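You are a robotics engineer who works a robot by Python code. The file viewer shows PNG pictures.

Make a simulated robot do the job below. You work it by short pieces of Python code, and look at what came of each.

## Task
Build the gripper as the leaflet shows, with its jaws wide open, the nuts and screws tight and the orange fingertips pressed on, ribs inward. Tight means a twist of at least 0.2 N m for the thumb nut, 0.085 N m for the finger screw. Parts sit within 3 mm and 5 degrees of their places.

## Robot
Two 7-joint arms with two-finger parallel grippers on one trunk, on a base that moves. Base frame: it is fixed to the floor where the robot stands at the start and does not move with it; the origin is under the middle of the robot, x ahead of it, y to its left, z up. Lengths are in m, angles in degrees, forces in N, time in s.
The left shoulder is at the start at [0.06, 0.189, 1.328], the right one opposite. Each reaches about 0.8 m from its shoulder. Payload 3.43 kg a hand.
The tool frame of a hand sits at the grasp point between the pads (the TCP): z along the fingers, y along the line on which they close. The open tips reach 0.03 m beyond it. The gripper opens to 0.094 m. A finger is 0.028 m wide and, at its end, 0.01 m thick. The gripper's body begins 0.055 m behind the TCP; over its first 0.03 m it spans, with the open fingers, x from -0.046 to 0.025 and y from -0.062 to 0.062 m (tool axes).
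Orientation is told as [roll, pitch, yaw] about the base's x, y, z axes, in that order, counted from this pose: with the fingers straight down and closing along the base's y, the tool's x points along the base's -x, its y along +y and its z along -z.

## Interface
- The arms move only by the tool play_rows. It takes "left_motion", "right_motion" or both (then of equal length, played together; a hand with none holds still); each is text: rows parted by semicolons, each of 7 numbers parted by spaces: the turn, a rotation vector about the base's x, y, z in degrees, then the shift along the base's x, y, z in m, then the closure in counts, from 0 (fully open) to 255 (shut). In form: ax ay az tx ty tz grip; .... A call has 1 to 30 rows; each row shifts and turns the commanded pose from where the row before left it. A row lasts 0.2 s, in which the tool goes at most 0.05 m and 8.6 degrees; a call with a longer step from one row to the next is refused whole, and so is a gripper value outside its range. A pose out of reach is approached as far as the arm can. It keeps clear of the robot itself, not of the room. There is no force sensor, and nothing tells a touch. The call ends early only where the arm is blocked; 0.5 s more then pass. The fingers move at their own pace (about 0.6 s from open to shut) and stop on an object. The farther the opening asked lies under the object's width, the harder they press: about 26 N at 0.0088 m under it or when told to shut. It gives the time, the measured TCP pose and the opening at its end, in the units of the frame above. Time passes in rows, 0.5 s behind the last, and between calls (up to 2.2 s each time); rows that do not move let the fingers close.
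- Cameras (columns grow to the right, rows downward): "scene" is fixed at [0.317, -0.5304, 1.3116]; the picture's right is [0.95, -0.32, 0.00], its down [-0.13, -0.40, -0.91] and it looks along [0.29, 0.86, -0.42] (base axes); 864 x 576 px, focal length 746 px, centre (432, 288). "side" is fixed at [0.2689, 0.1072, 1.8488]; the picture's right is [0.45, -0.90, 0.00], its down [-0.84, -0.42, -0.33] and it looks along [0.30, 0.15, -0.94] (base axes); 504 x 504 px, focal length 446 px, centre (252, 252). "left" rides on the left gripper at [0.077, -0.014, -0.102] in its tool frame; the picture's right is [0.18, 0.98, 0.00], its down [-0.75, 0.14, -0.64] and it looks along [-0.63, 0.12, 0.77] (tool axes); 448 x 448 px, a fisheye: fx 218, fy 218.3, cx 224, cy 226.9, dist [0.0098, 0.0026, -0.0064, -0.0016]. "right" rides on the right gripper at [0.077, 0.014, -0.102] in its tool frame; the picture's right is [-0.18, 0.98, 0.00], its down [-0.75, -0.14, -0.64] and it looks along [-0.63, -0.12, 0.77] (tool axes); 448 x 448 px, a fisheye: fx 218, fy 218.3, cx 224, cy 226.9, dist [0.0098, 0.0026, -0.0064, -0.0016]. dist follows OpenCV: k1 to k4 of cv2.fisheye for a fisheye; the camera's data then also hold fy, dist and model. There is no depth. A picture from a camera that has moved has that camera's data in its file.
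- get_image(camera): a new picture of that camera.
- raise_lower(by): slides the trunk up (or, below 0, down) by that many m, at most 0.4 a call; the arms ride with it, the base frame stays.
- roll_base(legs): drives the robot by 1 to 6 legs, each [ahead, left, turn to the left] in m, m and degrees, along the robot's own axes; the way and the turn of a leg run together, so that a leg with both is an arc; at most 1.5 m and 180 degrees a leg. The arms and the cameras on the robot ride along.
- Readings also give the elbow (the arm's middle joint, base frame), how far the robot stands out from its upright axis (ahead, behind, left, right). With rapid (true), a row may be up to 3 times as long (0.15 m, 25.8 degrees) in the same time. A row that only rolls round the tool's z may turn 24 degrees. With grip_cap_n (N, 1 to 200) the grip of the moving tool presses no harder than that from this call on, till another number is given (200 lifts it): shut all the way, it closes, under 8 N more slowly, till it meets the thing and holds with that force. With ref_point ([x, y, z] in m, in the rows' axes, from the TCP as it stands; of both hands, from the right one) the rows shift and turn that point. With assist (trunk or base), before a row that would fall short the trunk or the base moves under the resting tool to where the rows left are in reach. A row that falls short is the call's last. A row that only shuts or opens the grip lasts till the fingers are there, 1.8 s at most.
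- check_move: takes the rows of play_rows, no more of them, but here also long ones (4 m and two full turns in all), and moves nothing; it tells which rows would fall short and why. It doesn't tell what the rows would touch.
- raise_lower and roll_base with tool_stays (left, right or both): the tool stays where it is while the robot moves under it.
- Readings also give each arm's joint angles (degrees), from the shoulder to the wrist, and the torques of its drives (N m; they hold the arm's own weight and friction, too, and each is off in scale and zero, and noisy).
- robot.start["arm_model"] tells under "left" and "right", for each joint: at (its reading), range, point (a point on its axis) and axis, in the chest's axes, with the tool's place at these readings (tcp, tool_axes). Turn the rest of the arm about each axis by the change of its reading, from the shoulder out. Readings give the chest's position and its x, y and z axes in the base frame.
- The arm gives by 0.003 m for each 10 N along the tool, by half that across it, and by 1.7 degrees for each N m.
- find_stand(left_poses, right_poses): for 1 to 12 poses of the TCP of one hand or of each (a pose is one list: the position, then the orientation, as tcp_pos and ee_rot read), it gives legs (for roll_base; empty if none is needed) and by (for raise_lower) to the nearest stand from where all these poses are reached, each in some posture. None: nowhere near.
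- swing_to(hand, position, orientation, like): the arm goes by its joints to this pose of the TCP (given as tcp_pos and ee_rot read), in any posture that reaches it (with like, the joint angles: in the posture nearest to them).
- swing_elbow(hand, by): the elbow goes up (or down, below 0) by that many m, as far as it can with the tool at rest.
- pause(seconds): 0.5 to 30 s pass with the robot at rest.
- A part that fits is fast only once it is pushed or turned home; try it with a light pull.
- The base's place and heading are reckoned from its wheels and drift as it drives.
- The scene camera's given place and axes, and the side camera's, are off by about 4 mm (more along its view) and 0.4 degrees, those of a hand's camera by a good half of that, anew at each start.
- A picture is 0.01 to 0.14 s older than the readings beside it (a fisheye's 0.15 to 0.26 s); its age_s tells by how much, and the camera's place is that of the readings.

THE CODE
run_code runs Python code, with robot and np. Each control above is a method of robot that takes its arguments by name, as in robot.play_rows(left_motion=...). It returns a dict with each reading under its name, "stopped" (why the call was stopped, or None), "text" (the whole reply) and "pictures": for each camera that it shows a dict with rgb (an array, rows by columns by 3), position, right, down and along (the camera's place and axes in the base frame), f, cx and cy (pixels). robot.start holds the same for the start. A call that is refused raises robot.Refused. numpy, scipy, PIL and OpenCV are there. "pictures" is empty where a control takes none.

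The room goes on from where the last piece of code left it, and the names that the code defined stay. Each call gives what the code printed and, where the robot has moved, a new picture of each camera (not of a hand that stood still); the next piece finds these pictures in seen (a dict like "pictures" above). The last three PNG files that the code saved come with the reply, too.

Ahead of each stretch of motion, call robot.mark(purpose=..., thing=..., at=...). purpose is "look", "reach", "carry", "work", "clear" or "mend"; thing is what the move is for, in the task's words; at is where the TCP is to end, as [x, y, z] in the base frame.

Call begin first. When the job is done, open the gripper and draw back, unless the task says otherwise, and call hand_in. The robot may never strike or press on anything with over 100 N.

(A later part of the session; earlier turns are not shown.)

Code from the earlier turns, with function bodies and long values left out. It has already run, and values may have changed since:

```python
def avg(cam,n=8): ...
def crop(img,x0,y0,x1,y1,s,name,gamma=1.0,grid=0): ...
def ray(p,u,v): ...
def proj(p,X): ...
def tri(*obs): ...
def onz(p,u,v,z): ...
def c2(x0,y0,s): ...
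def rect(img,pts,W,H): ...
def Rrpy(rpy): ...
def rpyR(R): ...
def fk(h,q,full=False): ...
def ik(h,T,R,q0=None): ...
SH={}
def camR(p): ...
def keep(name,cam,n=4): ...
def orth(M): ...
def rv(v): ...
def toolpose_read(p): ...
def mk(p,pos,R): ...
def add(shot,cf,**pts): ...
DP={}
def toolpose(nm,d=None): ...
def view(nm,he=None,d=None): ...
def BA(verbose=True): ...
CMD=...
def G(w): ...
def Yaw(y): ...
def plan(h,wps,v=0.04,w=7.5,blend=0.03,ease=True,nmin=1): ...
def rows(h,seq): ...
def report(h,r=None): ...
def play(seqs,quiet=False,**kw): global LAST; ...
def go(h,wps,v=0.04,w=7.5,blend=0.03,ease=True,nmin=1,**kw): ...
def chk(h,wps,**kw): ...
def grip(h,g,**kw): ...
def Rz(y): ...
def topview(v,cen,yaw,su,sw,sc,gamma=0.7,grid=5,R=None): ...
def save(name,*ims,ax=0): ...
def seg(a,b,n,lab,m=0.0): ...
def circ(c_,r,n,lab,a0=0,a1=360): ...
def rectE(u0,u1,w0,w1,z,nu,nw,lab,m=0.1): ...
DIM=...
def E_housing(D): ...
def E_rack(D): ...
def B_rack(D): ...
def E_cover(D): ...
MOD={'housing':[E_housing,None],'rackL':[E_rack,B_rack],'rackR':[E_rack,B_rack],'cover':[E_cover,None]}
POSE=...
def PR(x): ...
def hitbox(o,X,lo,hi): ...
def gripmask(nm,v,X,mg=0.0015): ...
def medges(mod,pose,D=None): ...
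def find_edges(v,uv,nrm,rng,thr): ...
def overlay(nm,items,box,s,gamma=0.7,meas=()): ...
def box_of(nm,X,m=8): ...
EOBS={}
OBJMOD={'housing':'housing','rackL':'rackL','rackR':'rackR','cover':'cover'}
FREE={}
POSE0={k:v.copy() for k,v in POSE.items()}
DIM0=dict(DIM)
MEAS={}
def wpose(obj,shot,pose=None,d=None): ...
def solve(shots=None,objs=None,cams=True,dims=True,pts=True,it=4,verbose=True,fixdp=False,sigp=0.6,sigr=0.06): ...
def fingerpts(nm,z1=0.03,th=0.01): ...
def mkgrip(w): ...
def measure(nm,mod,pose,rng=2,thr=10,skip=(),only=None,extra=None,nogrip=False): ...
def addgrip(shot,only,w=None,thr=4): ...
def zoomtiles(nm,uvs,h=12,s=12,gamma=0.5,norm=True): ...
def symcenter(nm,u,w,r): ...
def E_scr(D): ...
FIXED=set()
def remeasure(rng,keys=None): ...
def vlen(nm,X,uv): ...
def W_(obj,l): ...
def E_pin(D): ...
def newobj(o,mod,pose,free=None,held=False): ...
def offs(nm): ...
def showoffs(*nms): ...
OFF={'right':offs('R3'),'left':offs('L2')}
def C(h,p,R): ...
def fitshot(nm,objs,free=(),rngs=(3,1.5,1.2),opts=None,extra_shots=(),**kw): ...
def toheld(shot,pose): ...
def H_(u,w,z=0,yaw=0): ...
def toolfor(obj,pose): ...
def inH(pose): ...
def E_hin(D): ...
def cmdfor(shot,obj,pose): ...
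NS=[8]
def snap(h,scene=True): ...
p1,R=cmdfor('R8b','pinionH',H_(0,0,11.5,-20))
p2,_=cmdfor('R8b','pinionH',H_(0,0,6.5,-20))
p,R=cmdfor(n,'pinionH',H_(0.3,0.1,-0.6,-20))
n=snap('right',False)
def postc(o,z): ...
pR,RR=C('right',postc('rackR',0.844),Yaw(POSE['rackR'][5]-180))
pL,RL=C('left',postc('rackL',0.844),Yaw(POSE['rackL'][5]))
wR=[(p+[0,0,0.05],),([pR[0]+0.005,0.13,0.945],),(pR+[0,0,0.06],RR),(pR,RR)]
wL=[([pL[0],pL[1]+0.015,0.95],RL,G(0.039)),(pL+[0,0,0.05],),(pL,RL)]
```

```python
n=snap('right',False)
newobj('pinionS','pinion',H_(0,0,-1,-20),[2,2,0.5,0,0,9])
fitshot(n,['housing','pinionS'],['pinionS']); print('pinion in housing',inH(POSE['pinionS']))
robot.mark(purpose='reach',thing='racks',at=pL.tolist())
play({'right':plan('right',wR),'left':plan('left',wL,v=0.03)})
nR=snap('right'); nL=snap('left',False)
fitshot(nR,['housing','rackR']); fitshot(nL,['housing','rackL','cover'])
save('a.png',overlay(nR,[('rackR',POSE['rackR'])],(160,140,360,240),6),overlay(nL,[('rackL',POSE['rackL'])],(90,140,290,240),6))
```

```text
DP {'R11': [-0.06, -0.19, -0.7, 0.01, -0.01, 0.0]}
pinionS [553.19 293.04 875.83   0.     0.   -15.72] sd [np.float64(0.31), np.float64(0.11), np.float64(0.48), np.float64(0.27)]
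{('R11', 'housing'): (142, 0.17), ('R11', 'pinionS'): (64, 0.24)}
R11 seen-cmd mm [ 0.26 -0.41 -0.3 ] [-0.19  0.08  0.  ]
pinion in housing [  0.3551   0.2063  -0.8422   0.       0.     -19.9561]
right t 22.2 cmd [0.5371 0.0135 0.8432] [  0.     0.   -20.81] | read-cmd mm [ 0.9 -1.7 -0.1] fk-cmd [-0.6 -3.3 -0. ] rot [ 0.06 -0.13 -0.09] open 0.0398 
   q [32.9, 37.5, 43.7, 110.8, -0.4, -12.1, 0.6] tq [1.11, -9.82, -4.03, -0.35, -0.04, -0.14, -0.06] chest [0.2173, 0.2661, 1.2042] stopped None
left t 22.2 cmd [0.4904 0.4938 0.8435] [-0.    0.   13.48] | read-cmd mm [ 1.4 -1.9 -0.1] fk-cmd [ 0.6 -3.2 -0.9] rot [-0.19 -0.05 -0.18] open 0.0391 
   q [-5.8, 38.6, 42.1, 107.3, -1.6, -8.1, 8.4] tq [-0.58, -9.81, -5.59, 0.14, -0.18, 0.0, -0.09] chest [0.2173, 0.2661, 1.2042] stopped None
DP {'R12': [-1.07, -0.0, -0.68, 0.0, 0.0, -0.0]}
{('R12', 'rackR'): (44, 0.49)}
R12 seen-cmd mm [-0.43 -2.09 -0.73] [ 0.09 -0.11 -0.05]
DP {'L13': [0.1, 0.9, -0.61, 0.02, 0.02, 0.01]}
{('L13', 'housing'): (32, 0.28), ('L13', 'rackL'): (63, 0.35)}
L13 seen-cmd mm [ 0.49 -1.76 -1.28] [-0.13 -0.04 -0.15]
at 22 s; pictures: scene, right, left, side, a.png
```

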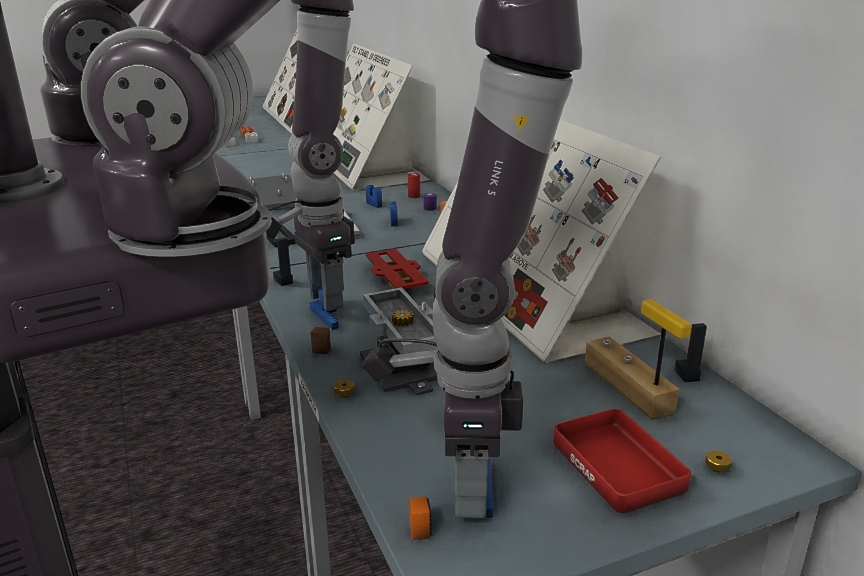

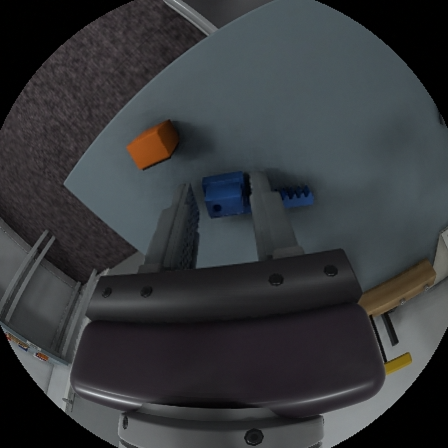

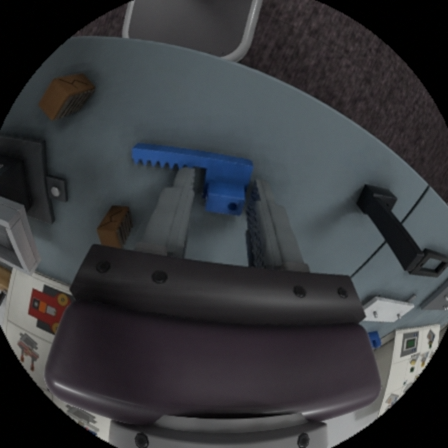

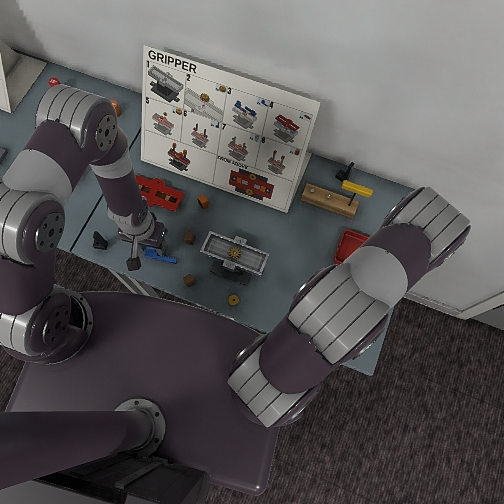

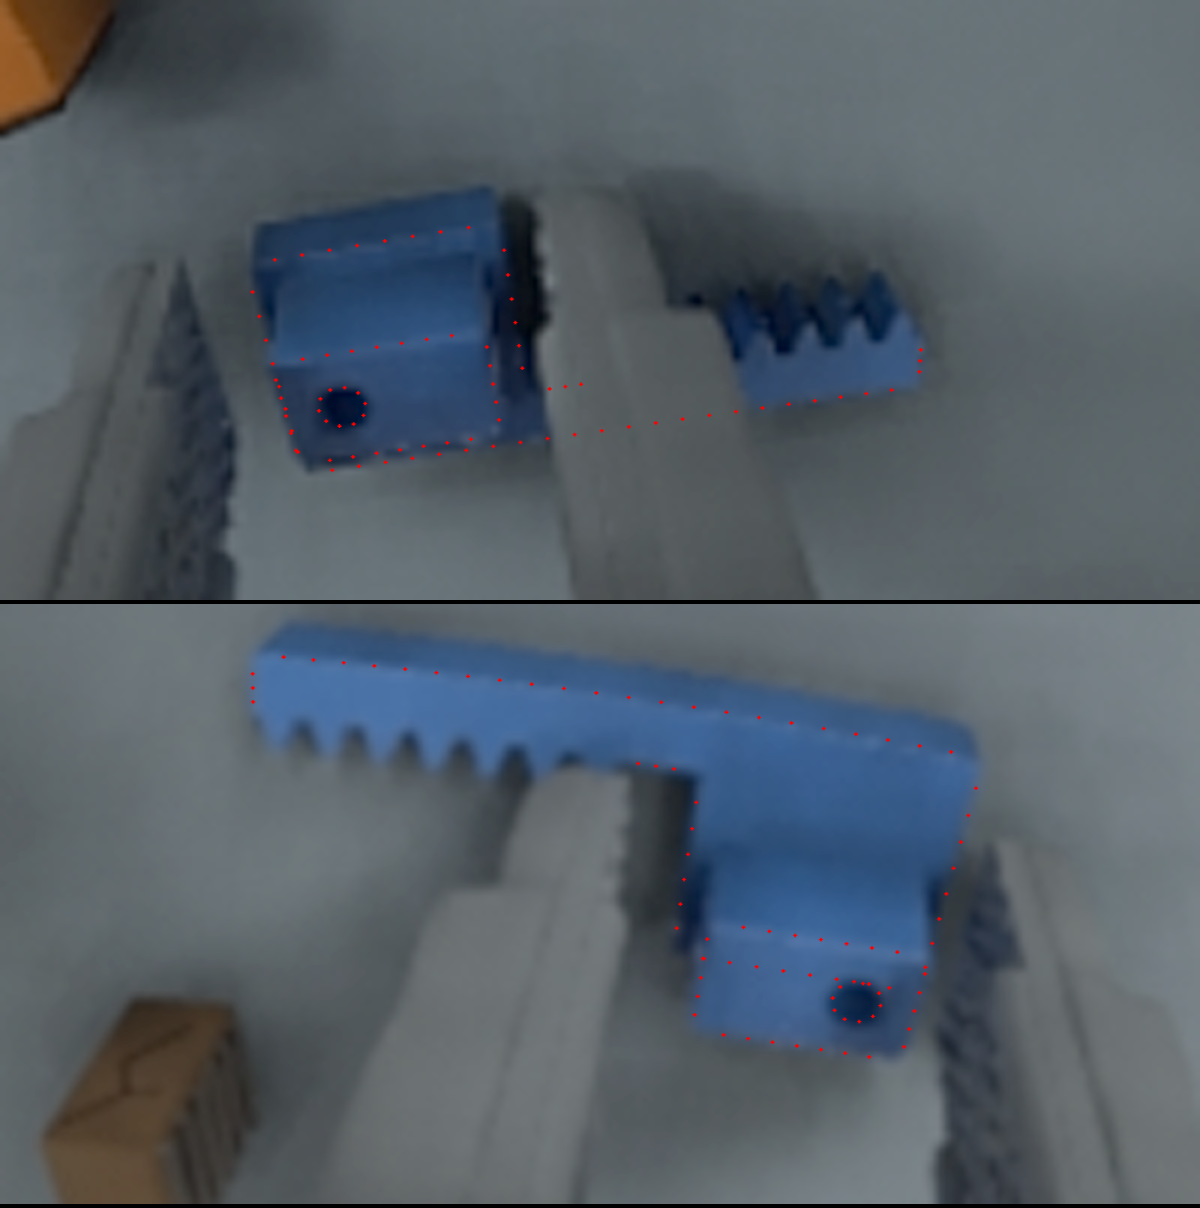

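```python
play({h:[(CMD[h][0],CMD[h][1],255)] for h in CMD})
nR2=snap('right'); nL2=snap('left',False)
_E_rack0=E_rack
def E_rack2(D):
    E=_E_rack0(D); h=D['rk_h']-D['rk_top']
    for k in range(-3,4):
        w=D['rk_tw']+k*2*np.pi
        for s in(-1,1): E.append(seg([-13.6,w+s*(D['rk_tt']+1.6*.364),h],[-11.2,w+s*(D['rk_tt']-.8*.364),h],2,'tooth'))
    return E
for k,v_ in dict(rk_tw=-50.03,rk_tt=1.4).items(): DIM[k]=DIM0[k]=v_
MOD['rackC']=[E_rack2,B_rack]
newobj('rackR1','rackC',POSE['rackR']); newobj('rackL1','rackC',POSE['rackL'])
for o in('rackR1','rackL1'): FREE[o]=[5,5,0.1,0,0,5]
for nn,a_ in((nR2,nR),(nL2,nL)):
    SH[nn]['tp']=toolpose(a_); SH[nn]['sig']=0.7
fitshot(nR2,['rackR1'],['rackR1'],opts={'rackR1':dict(thr=6,skip=('end',))}); fitshot(nL2,['housing','rackL1'],['rackL1'],opts={'rackL1':dict(thr=6)})
print(toheld(nR2,POSE['rackR1']),toheld(nL2,POSE['rackL1']))
save('a.png',overlay(nR2,[('rackC',POSE['rackR1'])],(185,160,335,230),9,meas=[MEAS[(nR2,'rackR1')]]),overlay(nL2,[('rackC',POSE['rackL1'])],(120,135,270,225),9,meas=[MEAS[(nL2,'rackL1')]]))
```

```text
right t 22.8 cmd [0.5371 0.0135 0.8432] [  0.     0.   -20.81] | read-cmd mm [ 0.9 -1.7  0. ] fk-cmd [-0.2 -3.5  0.2] rot [ 0.09 -0.04 -0.09] open 0.0234 
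   q [32.9, 37.5, 43.6, 110.8, -0.3, -12.0, 0.5] tq [0.87, -10.04, -3.99, -0.28, -0.01, -0.13, -0.08] chest [0.2173, 0.2661, 1.2042] stopped None
left t 22.8 cmd [0.4904 0.4938 0.8435] [-0.    0.   13.48] | read-cmd mm [ 1.4 -2.   0.2] fk-cmd [ 0.9 -3.  -0.4] rot [-0.22  0.05 -0.17] open 0.0234 
   q [-5.8, 38.5, 42.1, 107.3, -1.4, -8.0, 8.2] tq [-0.51, -9.75, -5.84, -0.11, -0.17, 0.03, -0.13] chest [0.2173, 0.2661, 1.2042] stopped None
DP {'R14': [-0.0, 0.01, -0.0, 0.0, -0.0, -0.0]}
rackR1 [535.03   6.55 828.45   0.     0.   159.65] sd [np.float64(0.49), np.float64(0.44), np.float64(0.1), np.float64(0.22)]
{('R14', 'rackR1'): (54, 0.42)}
R14 seen-cmd mm [-0.43 -2.08 -0.73] [ 0.09 -0.11 -0.05]
DP {'L15': [-0.02, 0.02, 0.28, 0.0, 0.01, 0.0]}
rackL1 [489.08 499.41 828.89   0.     0.    13.02] sd [np.float64(0.35), np.float64(0.28), np.float64(0.1), np.float64(0.17)]
{('L15', 'housing'): (33, 0.32), ('L15', 'rackL1'): (62, 0.42)}
L15 seen-cmd mm [ 0.46 -1.74 -1.  ] [-0.13 -0.03 -0.15]
[   0.1644   -5.1389  -13.9999    0.1238   -0.0716 -179.4884] [ -0.0348   7.5844 -13.599    0.1329   0.004   -0.3037]
at 23 s; pictures: scene, right, left, side, a.png
```

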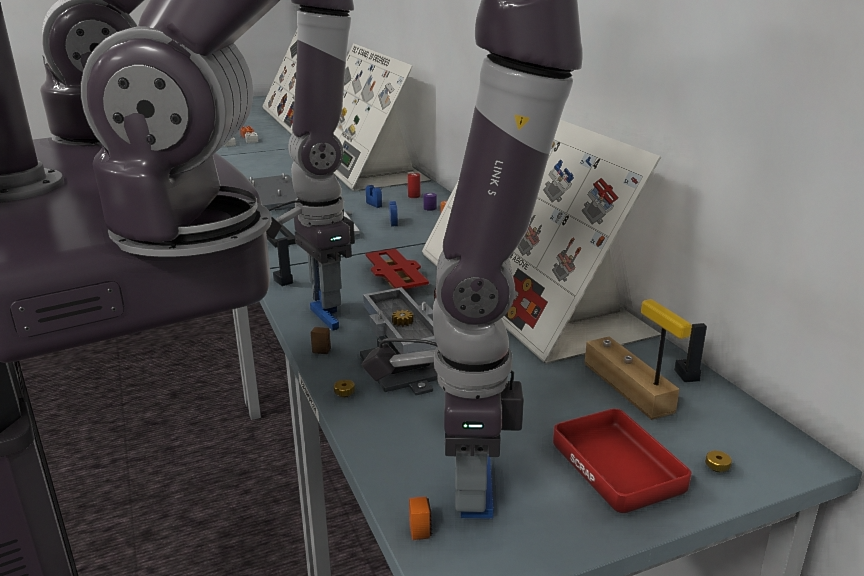

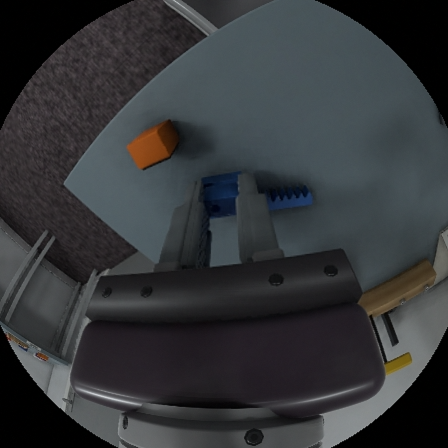

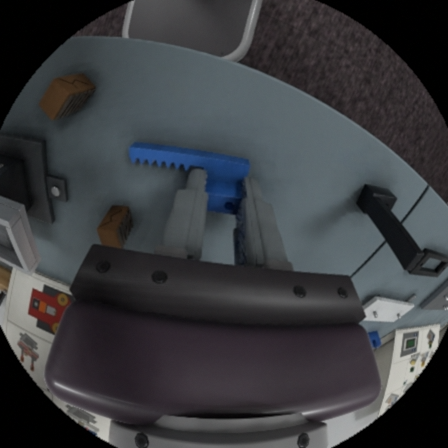

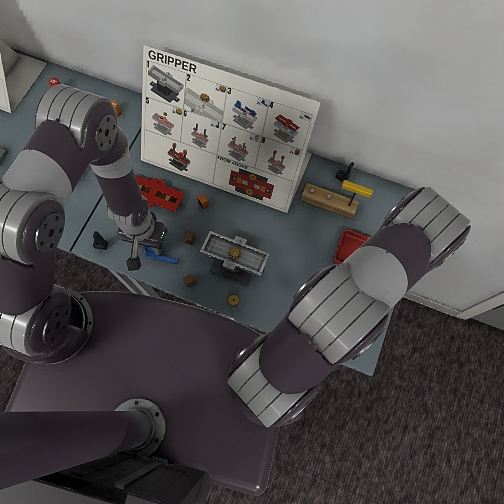

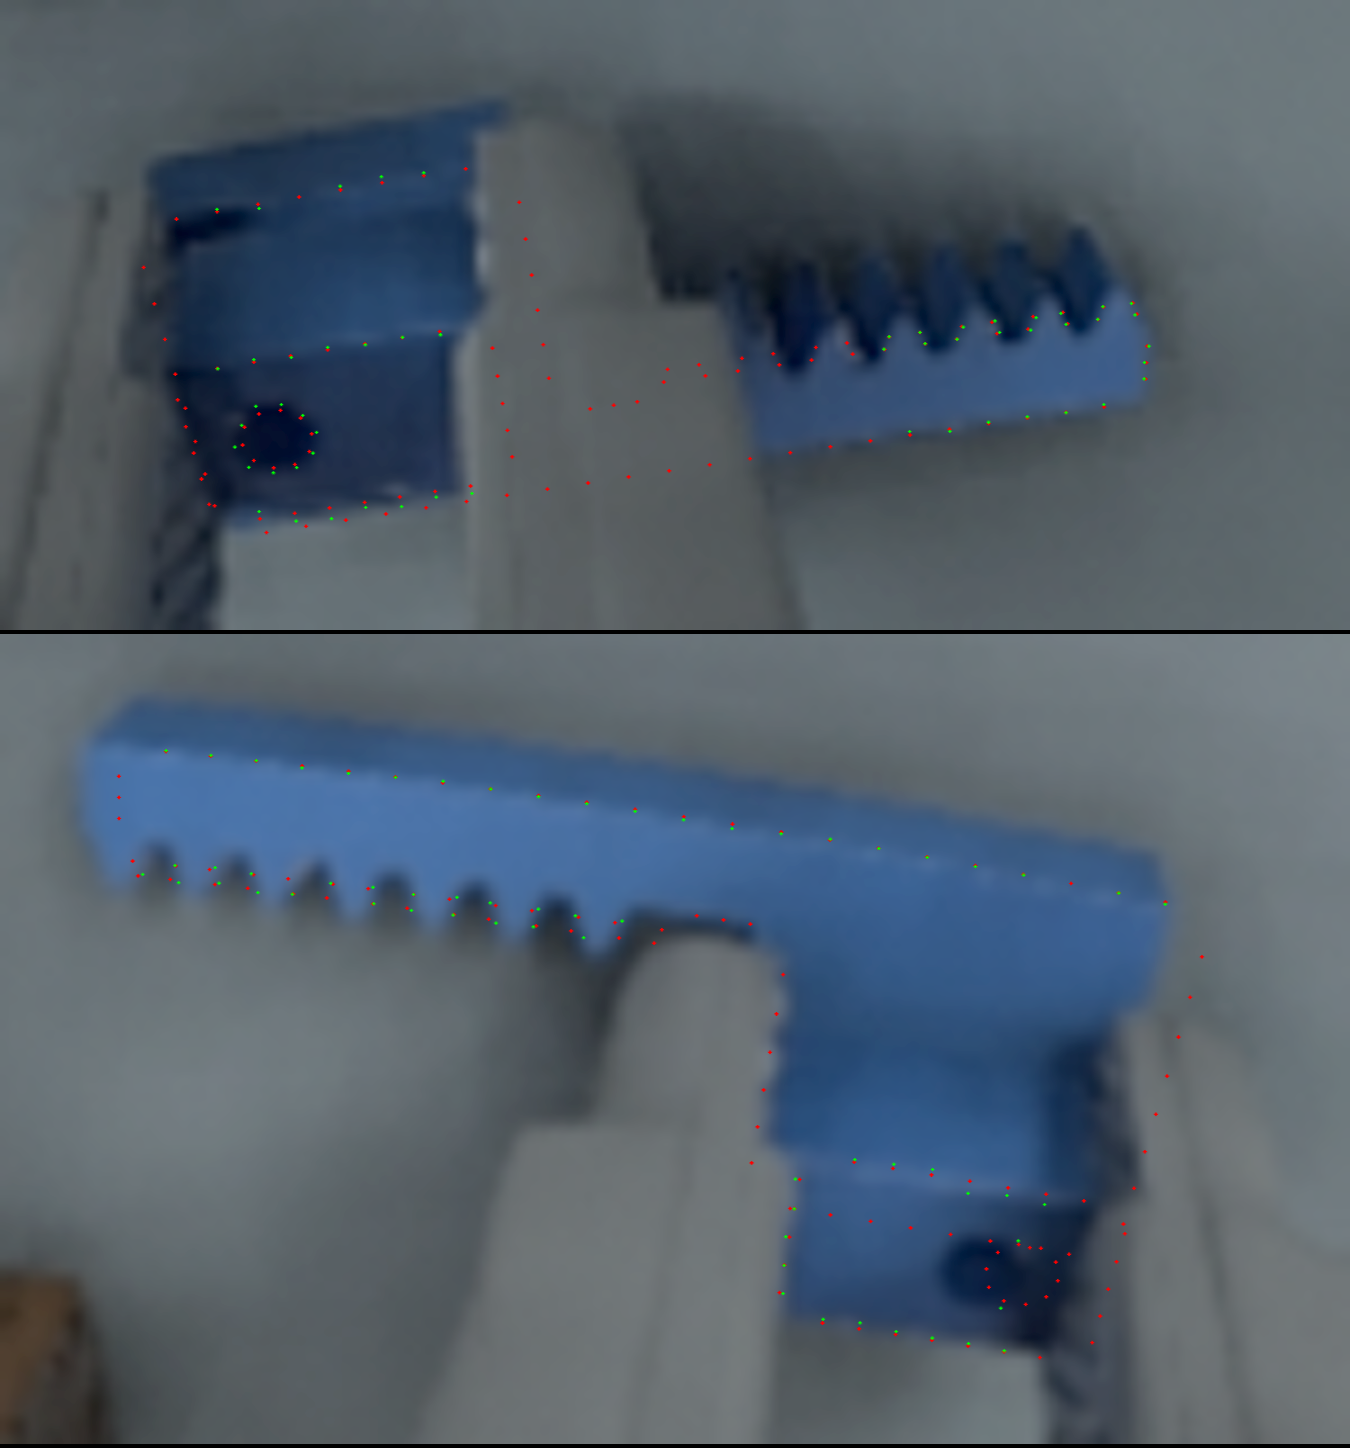

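```python
POSE['rackL1']=W_('rackL',[0,-1.9,0]).tolist()+[0,0,13.3]; POSE['rackL1']=np.array(POSE['rackL1'])*[1e3,1e3,1e3,1,1,1]; POSE0['rackL1']=POSE['rackL1'].copy()
fitshot(nL2,['housing','rackL1'],['rackL1'],rngs=(2,1.5,1.2))
OBJMOD['rackL']='rackC'; OBJMOD['rackR']='rackC'
for k in EOBS:
    if k[1] in('rackL','rackR') and k[0] in('R1','R2','L1','S0','D0','L2'): EOBS[k]=dict(skip=('tooth',))
EOBS[(nR,'rackR')]=dict(thr=6,skip=('end',)); EOBS[(nL,'rackL')]=dict(thr=6)
def prune():
    for k in [k for k in EOBS if k not in FIXED and k in MEAS and len(MEAS[k]['idx'])<3]: EOBS.pop(k)
prune()
for s,o in [k for k in EOBS if k[1]=='pinionH']: EOBS.pop((s,o))
remeasure(1.5); solve(verbose=False,it=2); remeasure(1.2); solve(it=2)
print(toheld(nR2,POSE['rackR1']),toheld(nL2,POSE['rackL1']), inH(POSE['pinionS']))
save('a.png',overlay(nR2,[('rackC',POSE['rackR1'])],(185,160,335,230),9,meas=[MEAS[(nR2,'rackR1')]]),overlay(nL2,[('rackC',POSE['rackL1'])],(120,135,270,225),9,meas=[MEAS[(nL2,'rackL1')]]))
```

```text
DP {'L15': [-0.06, 0.09, 0.34, 0.0, 0.01, 0.0]}
rackL1 [489.7  496.64 828.87   0.     0.    12.99] sd [np.float64(0.34), np.float64(0.26), np.float64(0.1), np.float64(0.16)]
{('L15', 'housing'): (33, 0.32), ('L15', 'rackL1'): (74, 0.25)}
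L15 seen-cmd mm [ 0.42 -1.67 -0.94] [-0.13 -0.03 -0.15]
HE {'right': array([ 2.67,  1.85, -0.97,  0.19, -0.1 , -0.06]), 'left': array([-1.06,  1.25,  1.27, -0.03, -0.11, -0.23])} sd [np.float64(0.23), np.float64(0.13), np.float64(0.28), np.float64(0.04), np.float64(0.06), np.float64(0.05), np.float64(0.25), np.float64(0.19), np.float64(0.29), np.float64(0.06), np.float64(0.08), np.float64(0.06)] 
FX {'scene': array([ 2.04,  3.04, -1.07,  0.08,  0.49, -0.28]), 'side': array([-1.74, -5.62,  3.77,  0.05,  0.2 ,  0.09])}
DP {'L1': [0.08, 0.37, 0.24, 0.02, -0.0, 0.0], 'L13': [0.03, 0.76, -0.53, 0.02, 0.01, 0.01], 'L15': [0.01, -0.11, 0.35, -0.0, 0.0, 0.0], 'L2': [0.31, -0.62, -0.29, -0.03, 0.01, 0.04], 'R1': [0.38, 1.07, -0.05, -0.02, 0.0, -0.02], 'R10': [-0.71, -0.22, -0.59, 0.01, -0.0, -0.03], 'R11': [0.07, -0.24, -0.64, 0.01, -0.01, -0.0], 'R12': [-0.69, -0.14, -0.54, -0.0, 0.01, 0.0], 'R14': [-0.0, 0.01, -0.07, 0.0, -0.0, -0.0], 'R2': [0.05, -0.53, 0.19, 0.03, -0.0, -0.03], 'R3': [0.02, -0.24, -1.43, -0.02, 0.01, -0.05], 'R4': [-0.49, 0.9, 0.44, -0.01, -0.02, -0.0], 'R5': [-1.56, -0.97, -0.59, -0.01, 0.0, 0.02], 'R6': [0.09, -0.33, 1.07, 0.01, 0.01, -0.04], 'R7': [0.56, -0.27, -0.7, -0.02, -0.04, 0.1], 'R8': [0.4, 0.05, 0.87, -0.01, 0.01, 0.03], 'R8b': [0.14, -0.02, 0.1, -0.01, 0.01, 0.01], 'R9': [-0.4, 0.33, 0.28, -0.0, -0.0, 0.02]}
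bscr [0. 0. 0. 0. 0. 0.] sd []
cover [622.32 568.62 820.     0.     0.     4.46] sd [np.float64(0.38), np.float64(0.29), np.float64(0.37), np.float64(0.09)]
grip45.5 [0. 0. 0. 0. 0. 0.] sd []
grip94.0 [0. 0. 0. 0. 0. 0.] sd []
housing [552.97 292.76 876.76   0.     0.     4.27] sd [np.float64(0.2), np.float64(0.15), np.float64(0.24), np.float64(0.05)]
pinion [633.53 171.23 809.89   0.     0.    15.49] sd [np.float64(0.23), np.float64(0.21), np.float64(0.34), np.float64(0.34)]
pinion2 [583.14 161.91 809.85   0.     0.    -7.24] sd [np.float64(0.2), np.float64(0.19), np.float64(0.22), np.float64(0.15)]
pinion3 [583.66 161.21 809.82   0.     0.    -7.21] sd [np.float64(0.26), np.float64(0.21), np.float64(0.1), np.float64(0.32)]
pinionS [553.36 292.97 875.83   0.     0.   -15.67] sd [np.float64(0.37), np.float64(0.19), np.float64(0.48), np.float64(0.27)]
rackL [489.11 498.58 828.95   0.     0.    13.41] sd [np.float64(0.31), np.float64(0.24), np.float64(0.29), np.float64(0.13)]
rackL1 [489.72 496.32 828.9    0.     0.    13.1 ] sd [np.float64(0.41), np.float64(0.33), np.float64(0.1), np.float64(0.18)]
rackR [535.17   7.63 828.57   0.     0.   159.19] sd [np.float64(0.26), np.float64(0.27), np.float64(0.26), np.float64(0.11)]
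rackR1 [535.1    6.55 828.46   0.     0.   159.89] sd [np.float64(0.51), np.float64(0.45), np.float64(0.1), np.float64(0.23)]
{'L': 75.81, 'W': 27.94, 'Li': 70.1, 'Wi': 22.42, 'bl': 14.06, 'bw': 39.91, 'rk_end': 10.24, 'rk_tip': -71.68, 'rk_head': -19.83, 'rk_back': -22.12, 'rk_side': 9.68, 'rk_root': -14.46, 'rk_h': 10.23, 'rk_top': 28.77, 'po_w1': 6.66, 'po_w0': -16.53, 'po_u': 6.94, 'rk_hole': 2.66, 'cL': 75.7, 'cW': 28.56, 's_u': 7.28, 's0': 8.86, 's1': 67.28, 'c_hu': 29.71, 'c_hr': 2.98, 'pin_b': 4.11, 'g_pad': 0.82, 'g_th': 10.65, 'g_z': 30.0, 'g_x': 14.0, 'g_r': 0.49, 'b_x': 24.21, 'b_z': 64.24, 'b_a': 21.48, 'b_b': 39.2, 'pin_w0': 1.47, 'pin_w1': 0.97, 'rk_tw': -49.91, 'rk_tt': 1.28}
{('R1', 'housing'): (192, 0.25), ('R2', 'housing'): (192, 0.2), ('R3', 'housing'): (98, 0.16), ('S0', 'housing'): (192, 0.13), ('D0', 'housing'): (192, 0.15), ('L1', 'housing'): (145, 0.23), ('R1', 'rackL'): (73, 0.21), ('R1', 'cover'): (148, 0.27), ('R2', 'rackL'): (67, 0.26), ('R2', 'cover'): (118, 0.26), ('L1', 'rackL'): (73, 0.21), ('L1', 'cover'): (88, 0.36), ('L2', 'rackL'): (70, 0.14), ('L2', 'cover'): (43, 0.16), ('S0', 'rackL'): (72, 0.16), ('S0', 'cover'): (144, 0.34), ('D0', 'rackL'): (72, 0.21), ('D0', 'cover'): (156, 0.22), ('R1', 'rackR'): (73, 0.17), ('R2', 'rackR'): (71, 0.16), ('R3', 'rackR'): (102, 0.16), ('S0', 'rackR'): (79, 0.29), ('D0', 'rackR'): (84, 0.19), ('R3', 'bscr'): (8, 0.18), ('L1', 'bscr'): (8, 0.62), ('R1', 'grip94.0'): (32, 0.24), ('R2', 'grip94.0'): (34, 0.21), ('L1', 'grip94.0'): (31, 0.36), ('L2', 'grip94.0'): (33, 0.23), ('R3', 'grip45.5'): (28, 0.39), ('S3', 'grip45.5'): (28, 0.21), ('R3', 'pinion'): (64, 0.2), ('S0', 'pinion'): (16, 0.21), ('R4', 'housing'): (48, 0.23), ('R4', 'rackR'): (69, 0.13), ('R5', 'housing'): (48, 0.22), ('R5', 'rackR'):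 (70, 0.12), ('R4', 'pinion2'): (64, 0.17), ('R5', 'pinion2'): (64, 0.14), ('S5', 'pinion2'): (16, 0.33), ('R6', 'housing'): (58, 0.17), ('R6', 'rackR'): (101, 0.17), ('R6', 'pinion2'): (64, 0.2), ('R7', 'housing'): (53, 0.14), ('R7', 'rackR'): (101, 0.17), ('R7', 'pinion3'): (51, 0.15), ('R8', 'housing'): (144, 0.16), ('R8b', 'housing'): (144, 0.16), ('R9', 'housing'): (142, 0.17), ('R10', 'housing'): (143, 0.18), ('R11', 'housing'): (142, 0.16), ('R11', 'pinionS'): (64, 0.23), ('R12', 'rackR'): (59, 0.34), ('L13', 'housing'): (32, 0.27), ('L13', 'rackL'): (91, 0.21), ('R14', 'rackR1'): (54, 0.41), ('L15', 'housing'): (33, 0.3), ('L15', 'rackL1'): (75, 0.23)}
[   0.2266   -5.1166  -13.9245    0.1232   -0.0714 -179.2496] [ -0.1225   4.5796 -13.6712   0.1385   0.0055  -0.2157] [  0.4062   0.1784  -0.934    0.       0.     -19.947 ]
at 23 s; pictures: a.png
```

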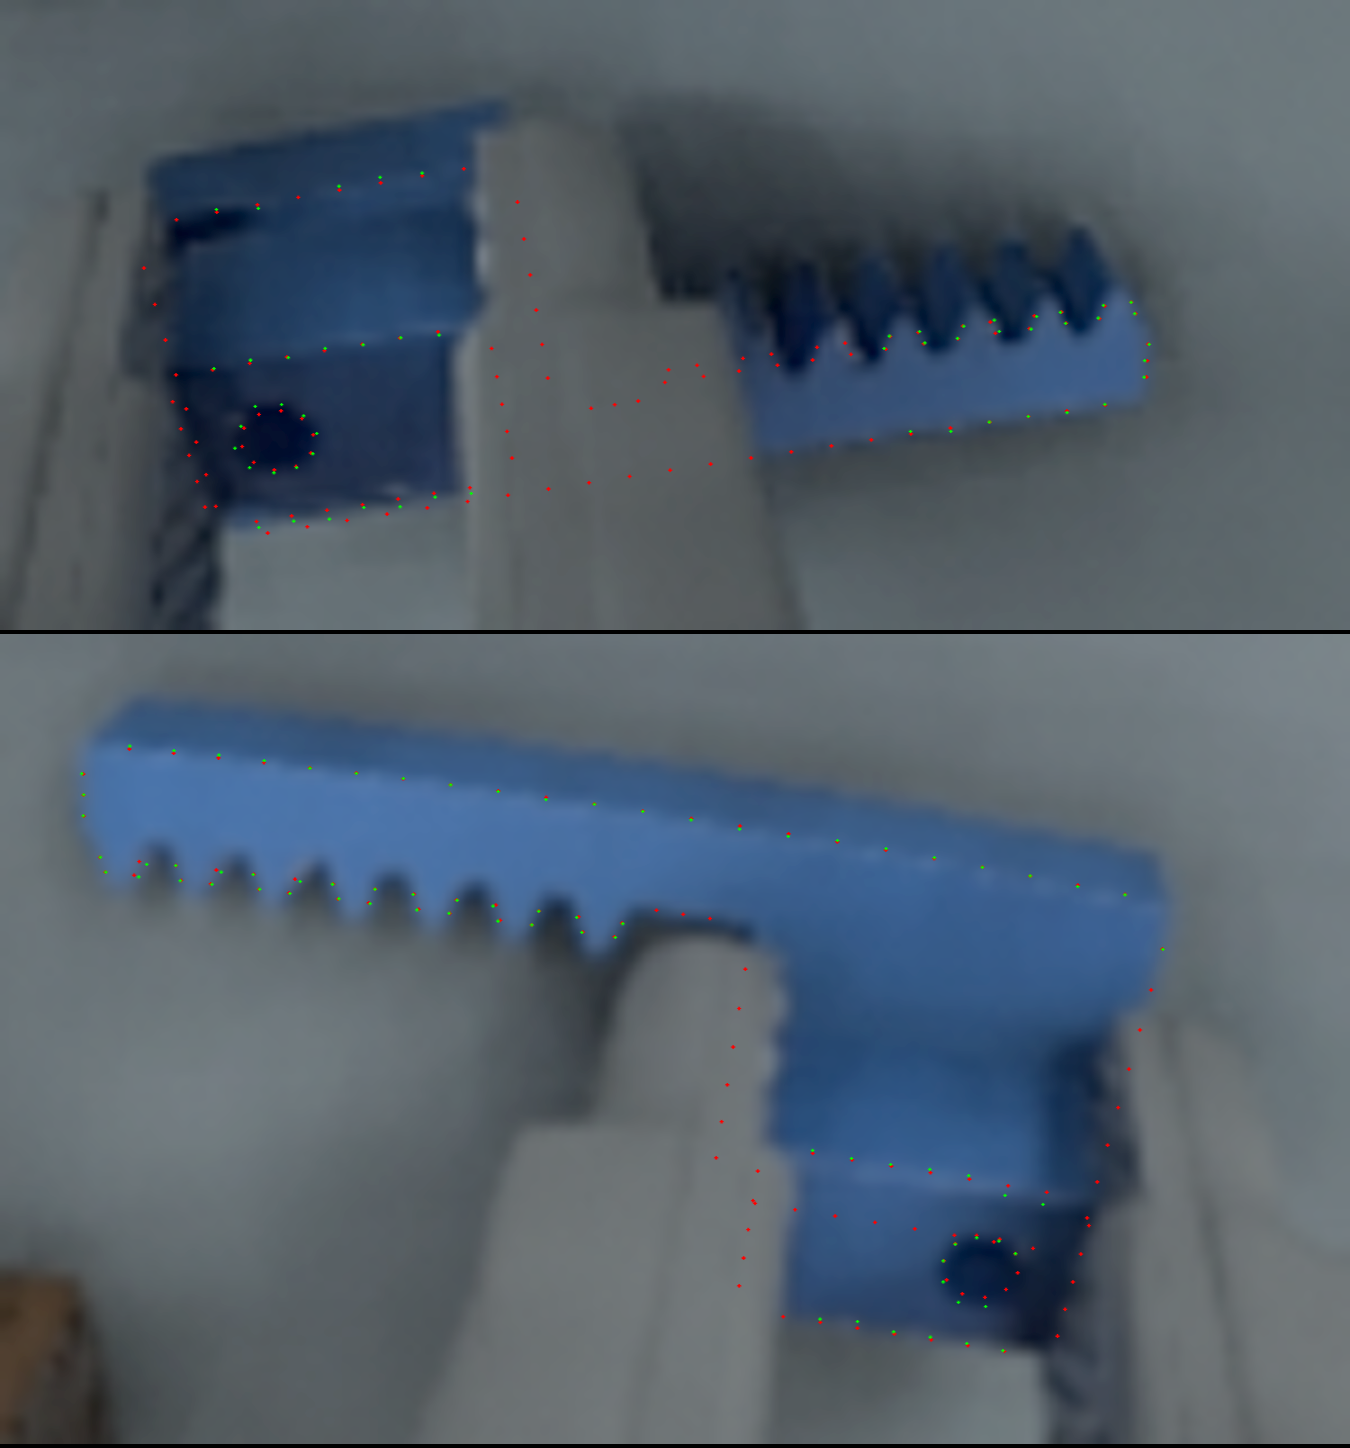

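```python
newobj('rackLH','rackC',toheld(nL2,POSE['rackL1']),[3,3,0.15,0.3,0.3,3],held=True)
newobj('rackRH','rackC',toheld(nR2,POSE['rackR1']),[3,3,0.15,0.3,0.3,3],held=True)
OFF['left']=(np.array([0.0003,-0.001,0.0]),np.eye(3))
p,R=C('left',*toolfor('rackLH',H_(0.15,57.4,33.0,0))); print(p,rpyR(R))
p0=CMD['left'][0]
wL=[([p0[0],p0[1],0.94],),([p[0],p[1]+0.01,0.942],R),(p,R)]
chk('left',wL)
robot.mark(purpose='carry',thing='rack',at=(p-[0,0,0.015]).tolist())
go('left',wL,v=0.03)
n=snap('left')
EOBS[(n,'pinionS')]={}
def norack(obj,shot):
    def f(v,X,uv,lab):
        pose=wpose(obj,shot); R=PR(pose); o=R.T@(v['position']*1e3-pose[:3]); Xl=(X*1e3-pose[:3])@R; m=np.zeros(len(X),bool)
        for lo,hi in(([-23.5,-73,-30],[-8.5,11.5,-17.5]),([-23.5,-21,-30],[11,11.5,-17.5]),([-8,-18,-19],[8,8,1])): m|=hitbox(o,Xl,lo,hi)
        return ~m
    return f
def fitrack(n,obj,others=()):
    fs=[norack(o,n) for o in(obj,*others)]; ex=lambda *a_:np.all([f(*a_) for f in fs],0)
    fitshot(n,['housing',obj,'pinionS'],[obj],rngs=(2.5,1.5,1.2),opts={'housing':dict(extra=ex),'pinionS':dict(extra=ex),obj:dict(thr=6)})
    print('rack in housing',inH(wpose(obj,n)))
fitrack(n,'rackLH')
save('a.png',overlay(n,[('rackC',wpose('rackLH',n)),('housing',POSE['housing']),('pinion',POSE['pinionS'])],(60,110,290,250),6))
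crop(SH['S%d'%NS[0]]['rgb'],345,240,455,360,9,'b.png',0.7,10)
```

```text
[0.549  0.3465 0.9234] [-0.1385 -0.005   4.4885]
9 every row is in reach
left t 25.6 cmd [0.549  0.3465 0.9234] [-0.14 -0.01  4.49] | read-cmd mm [-0.6 -0.2 -1. ] fk-cmd [-0.4 -0.2  0.7] rot [-0.08  0.2   0.21] open 0.0234 
   q [-32.6, 31.0, 29.9, 105.3, 1.2, 13.8, 23.8] tq [-0.36, -10.84, -7.67, -1.6, -0.19, 0.0, -0.12] chest [0.2173, 0.2676, 1.2002] stopped None
DP {'L16': [0.67, -0.82, -0.53, 0.02, 0.0, -0.05]}
rackLH [  0.43   4.59 -13.69   0.12  -0.01  -0.71] sd [np.float64(0.15), np.float64(0.12), np.float64(0.14), np.float64(0.23), np.float64(0.29), np.float64(0.21)]
{('L16', 'pinionS'): (35, 0.24), ('L16', 'housing'): (115, 0.18), ('L16', 'rackLH'): (73, 0.44)}
L16 seen-cmd mm [-0.13 -1.14 -0.73] [-0.05  0.15  0.17]
rack in housing [ 0.2155 57.3016 32.2488 -0.0593  0.1403 -0.327 ]
at 26 s; pictures: scene, left, side, a.png, b.png
```

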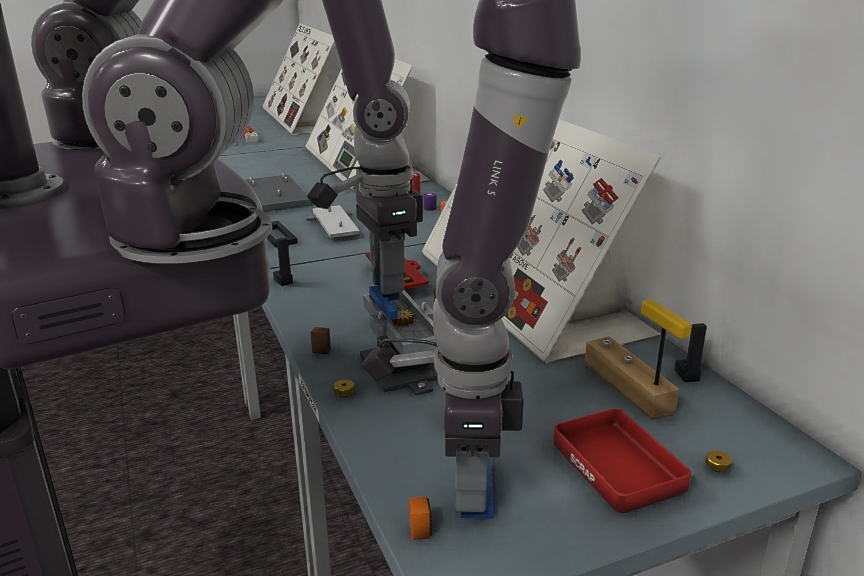

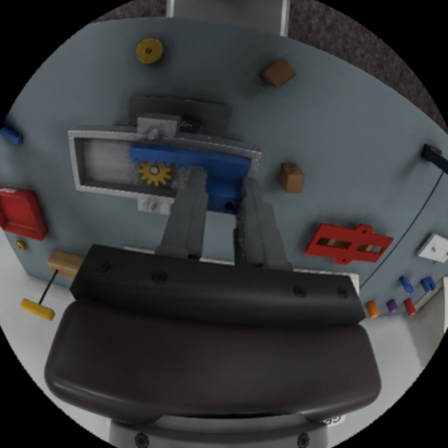

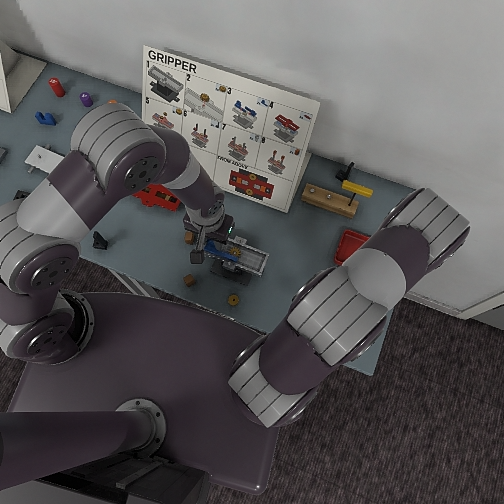

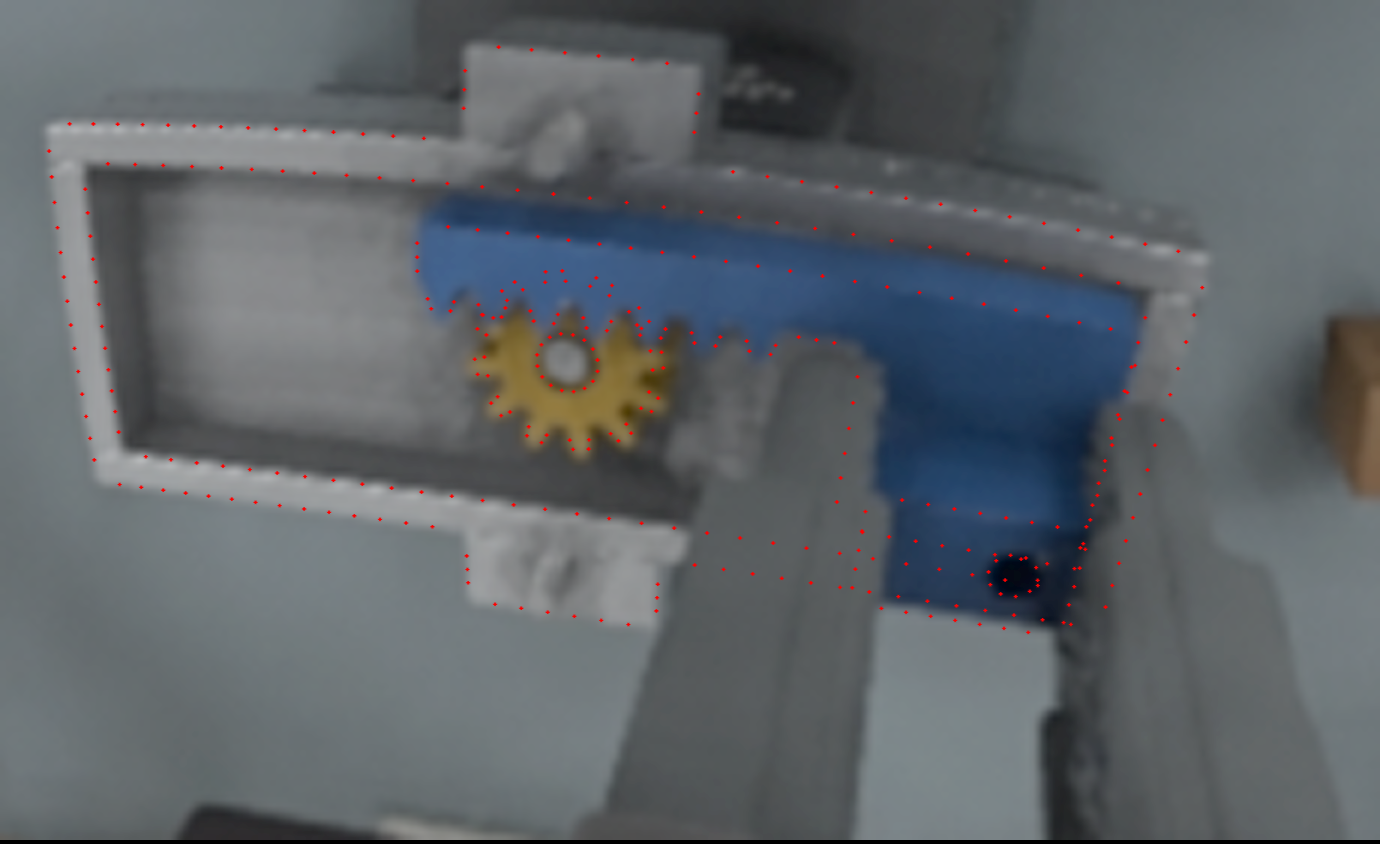

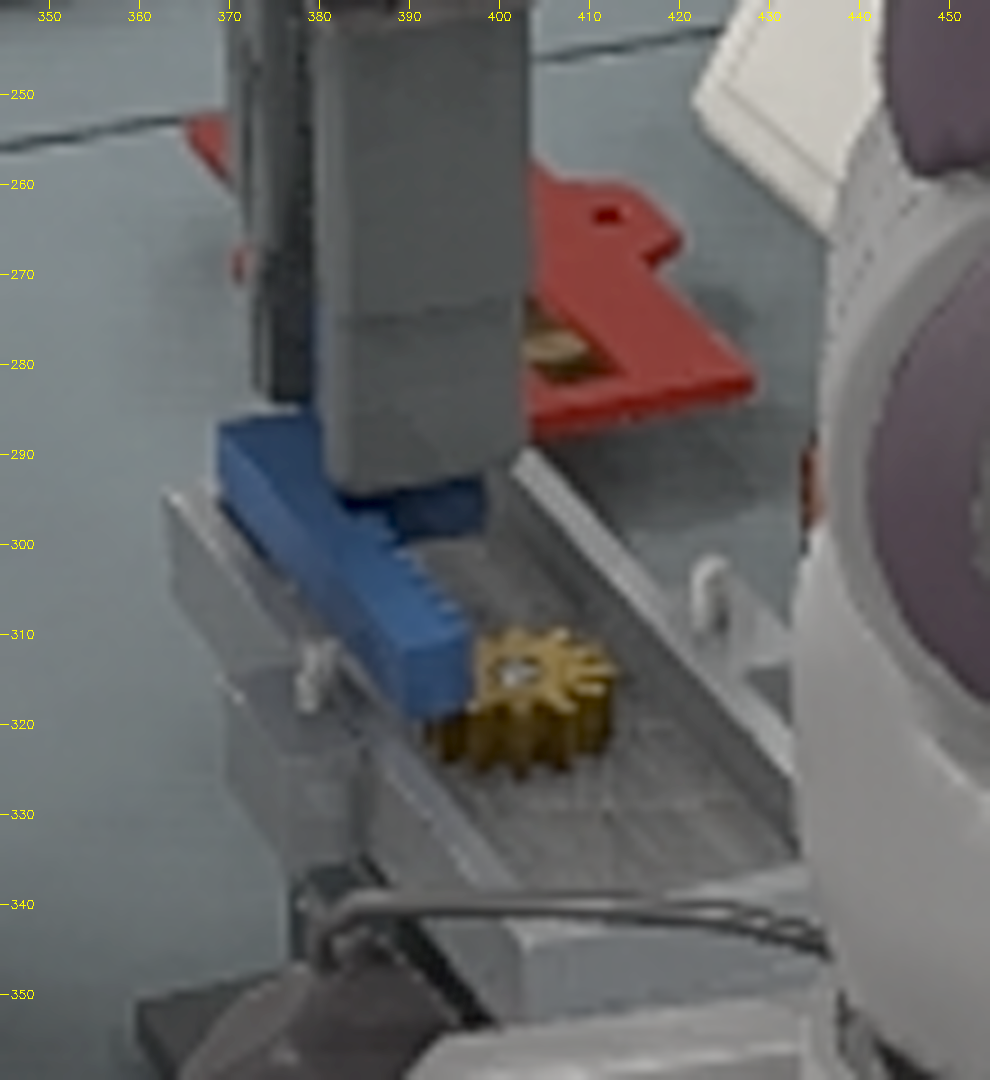

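```python
POSE['rackLH']=np.array([0.1,4.58,-13.68,0.13,0,-0.42]); POSE0['rackLH']=POSE['rackLH'].copy()
print(inH(wpose('rackLH',n)))
p1,R=cmdfor(n,'rackLH',H_(0.4,57.4,30.2,0)); p2,_=cmdfor(n,'rackLH',H_(0.4,57.4,24.8,0))
go('left',[(p1,R),(p2,R)],v=0.002,blend=0.001)
n=snap('left'); fitrack(n,'rackLH')
save('a.png',overlay(n,[('rackC',wpose('rackLH',n)),('housing',POSE['housing']),('pinion',POSE['pinionS'])],(100,120,280,230),8))
crop(SH['S%d'%NS[0]]['rgb'],345,260,435,350,9,'b.png',0.7,10)
```

```text
[-0.1116 57.2849 32.2615 -0.0441  0.1514 -0.0381]
left t 26.9 cmd [0.5495 0.3466 0.916 ] [-0.1  -0.16  4.53] | read-cmd mm [ 2.4 -1.5  0.4] fk-cmd [ 0.6 -1.2  1.3] rot [-0.2  -0.06  0.17] open 0.0234 
   q [-32.7, 32.0, 30.4, 104.6, 1.1, 12.5, 24.1] tq [-0.61, -11.05, -7.56, -1.61, -0.18, -0.01, -0.08] chest [0.2173, 0.2677, 1.2002] stopped None
DP {'L17': [-0.61, -0.44, -1.11, 0.03, 0.03, -0.06]}
rackLH [ -0.     4.63 -13.68   0.15   0.03  -0.24] sd [np.float64(0.12), np.float64(0.11), np.float64(0.14), np.float64(0.23), np.float64(0.29), np.float64(0.19)]
{('L17', 'housing'): (118, 0.23), ('L17', 'rackLH'): (73, 0.25), ('L17', 'pinionS'): (44, 0.39)}
L17 seen-cmd mm [ 0.11 -1.91 -0.29] [-0.17 -0.09  0.11]
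rack in housing [ 0.5339 56.6286 25.2156 -0.1215 -0.2078  0.1221]
at 27 s; pictures: scene, left, side, a.png, b.png
```

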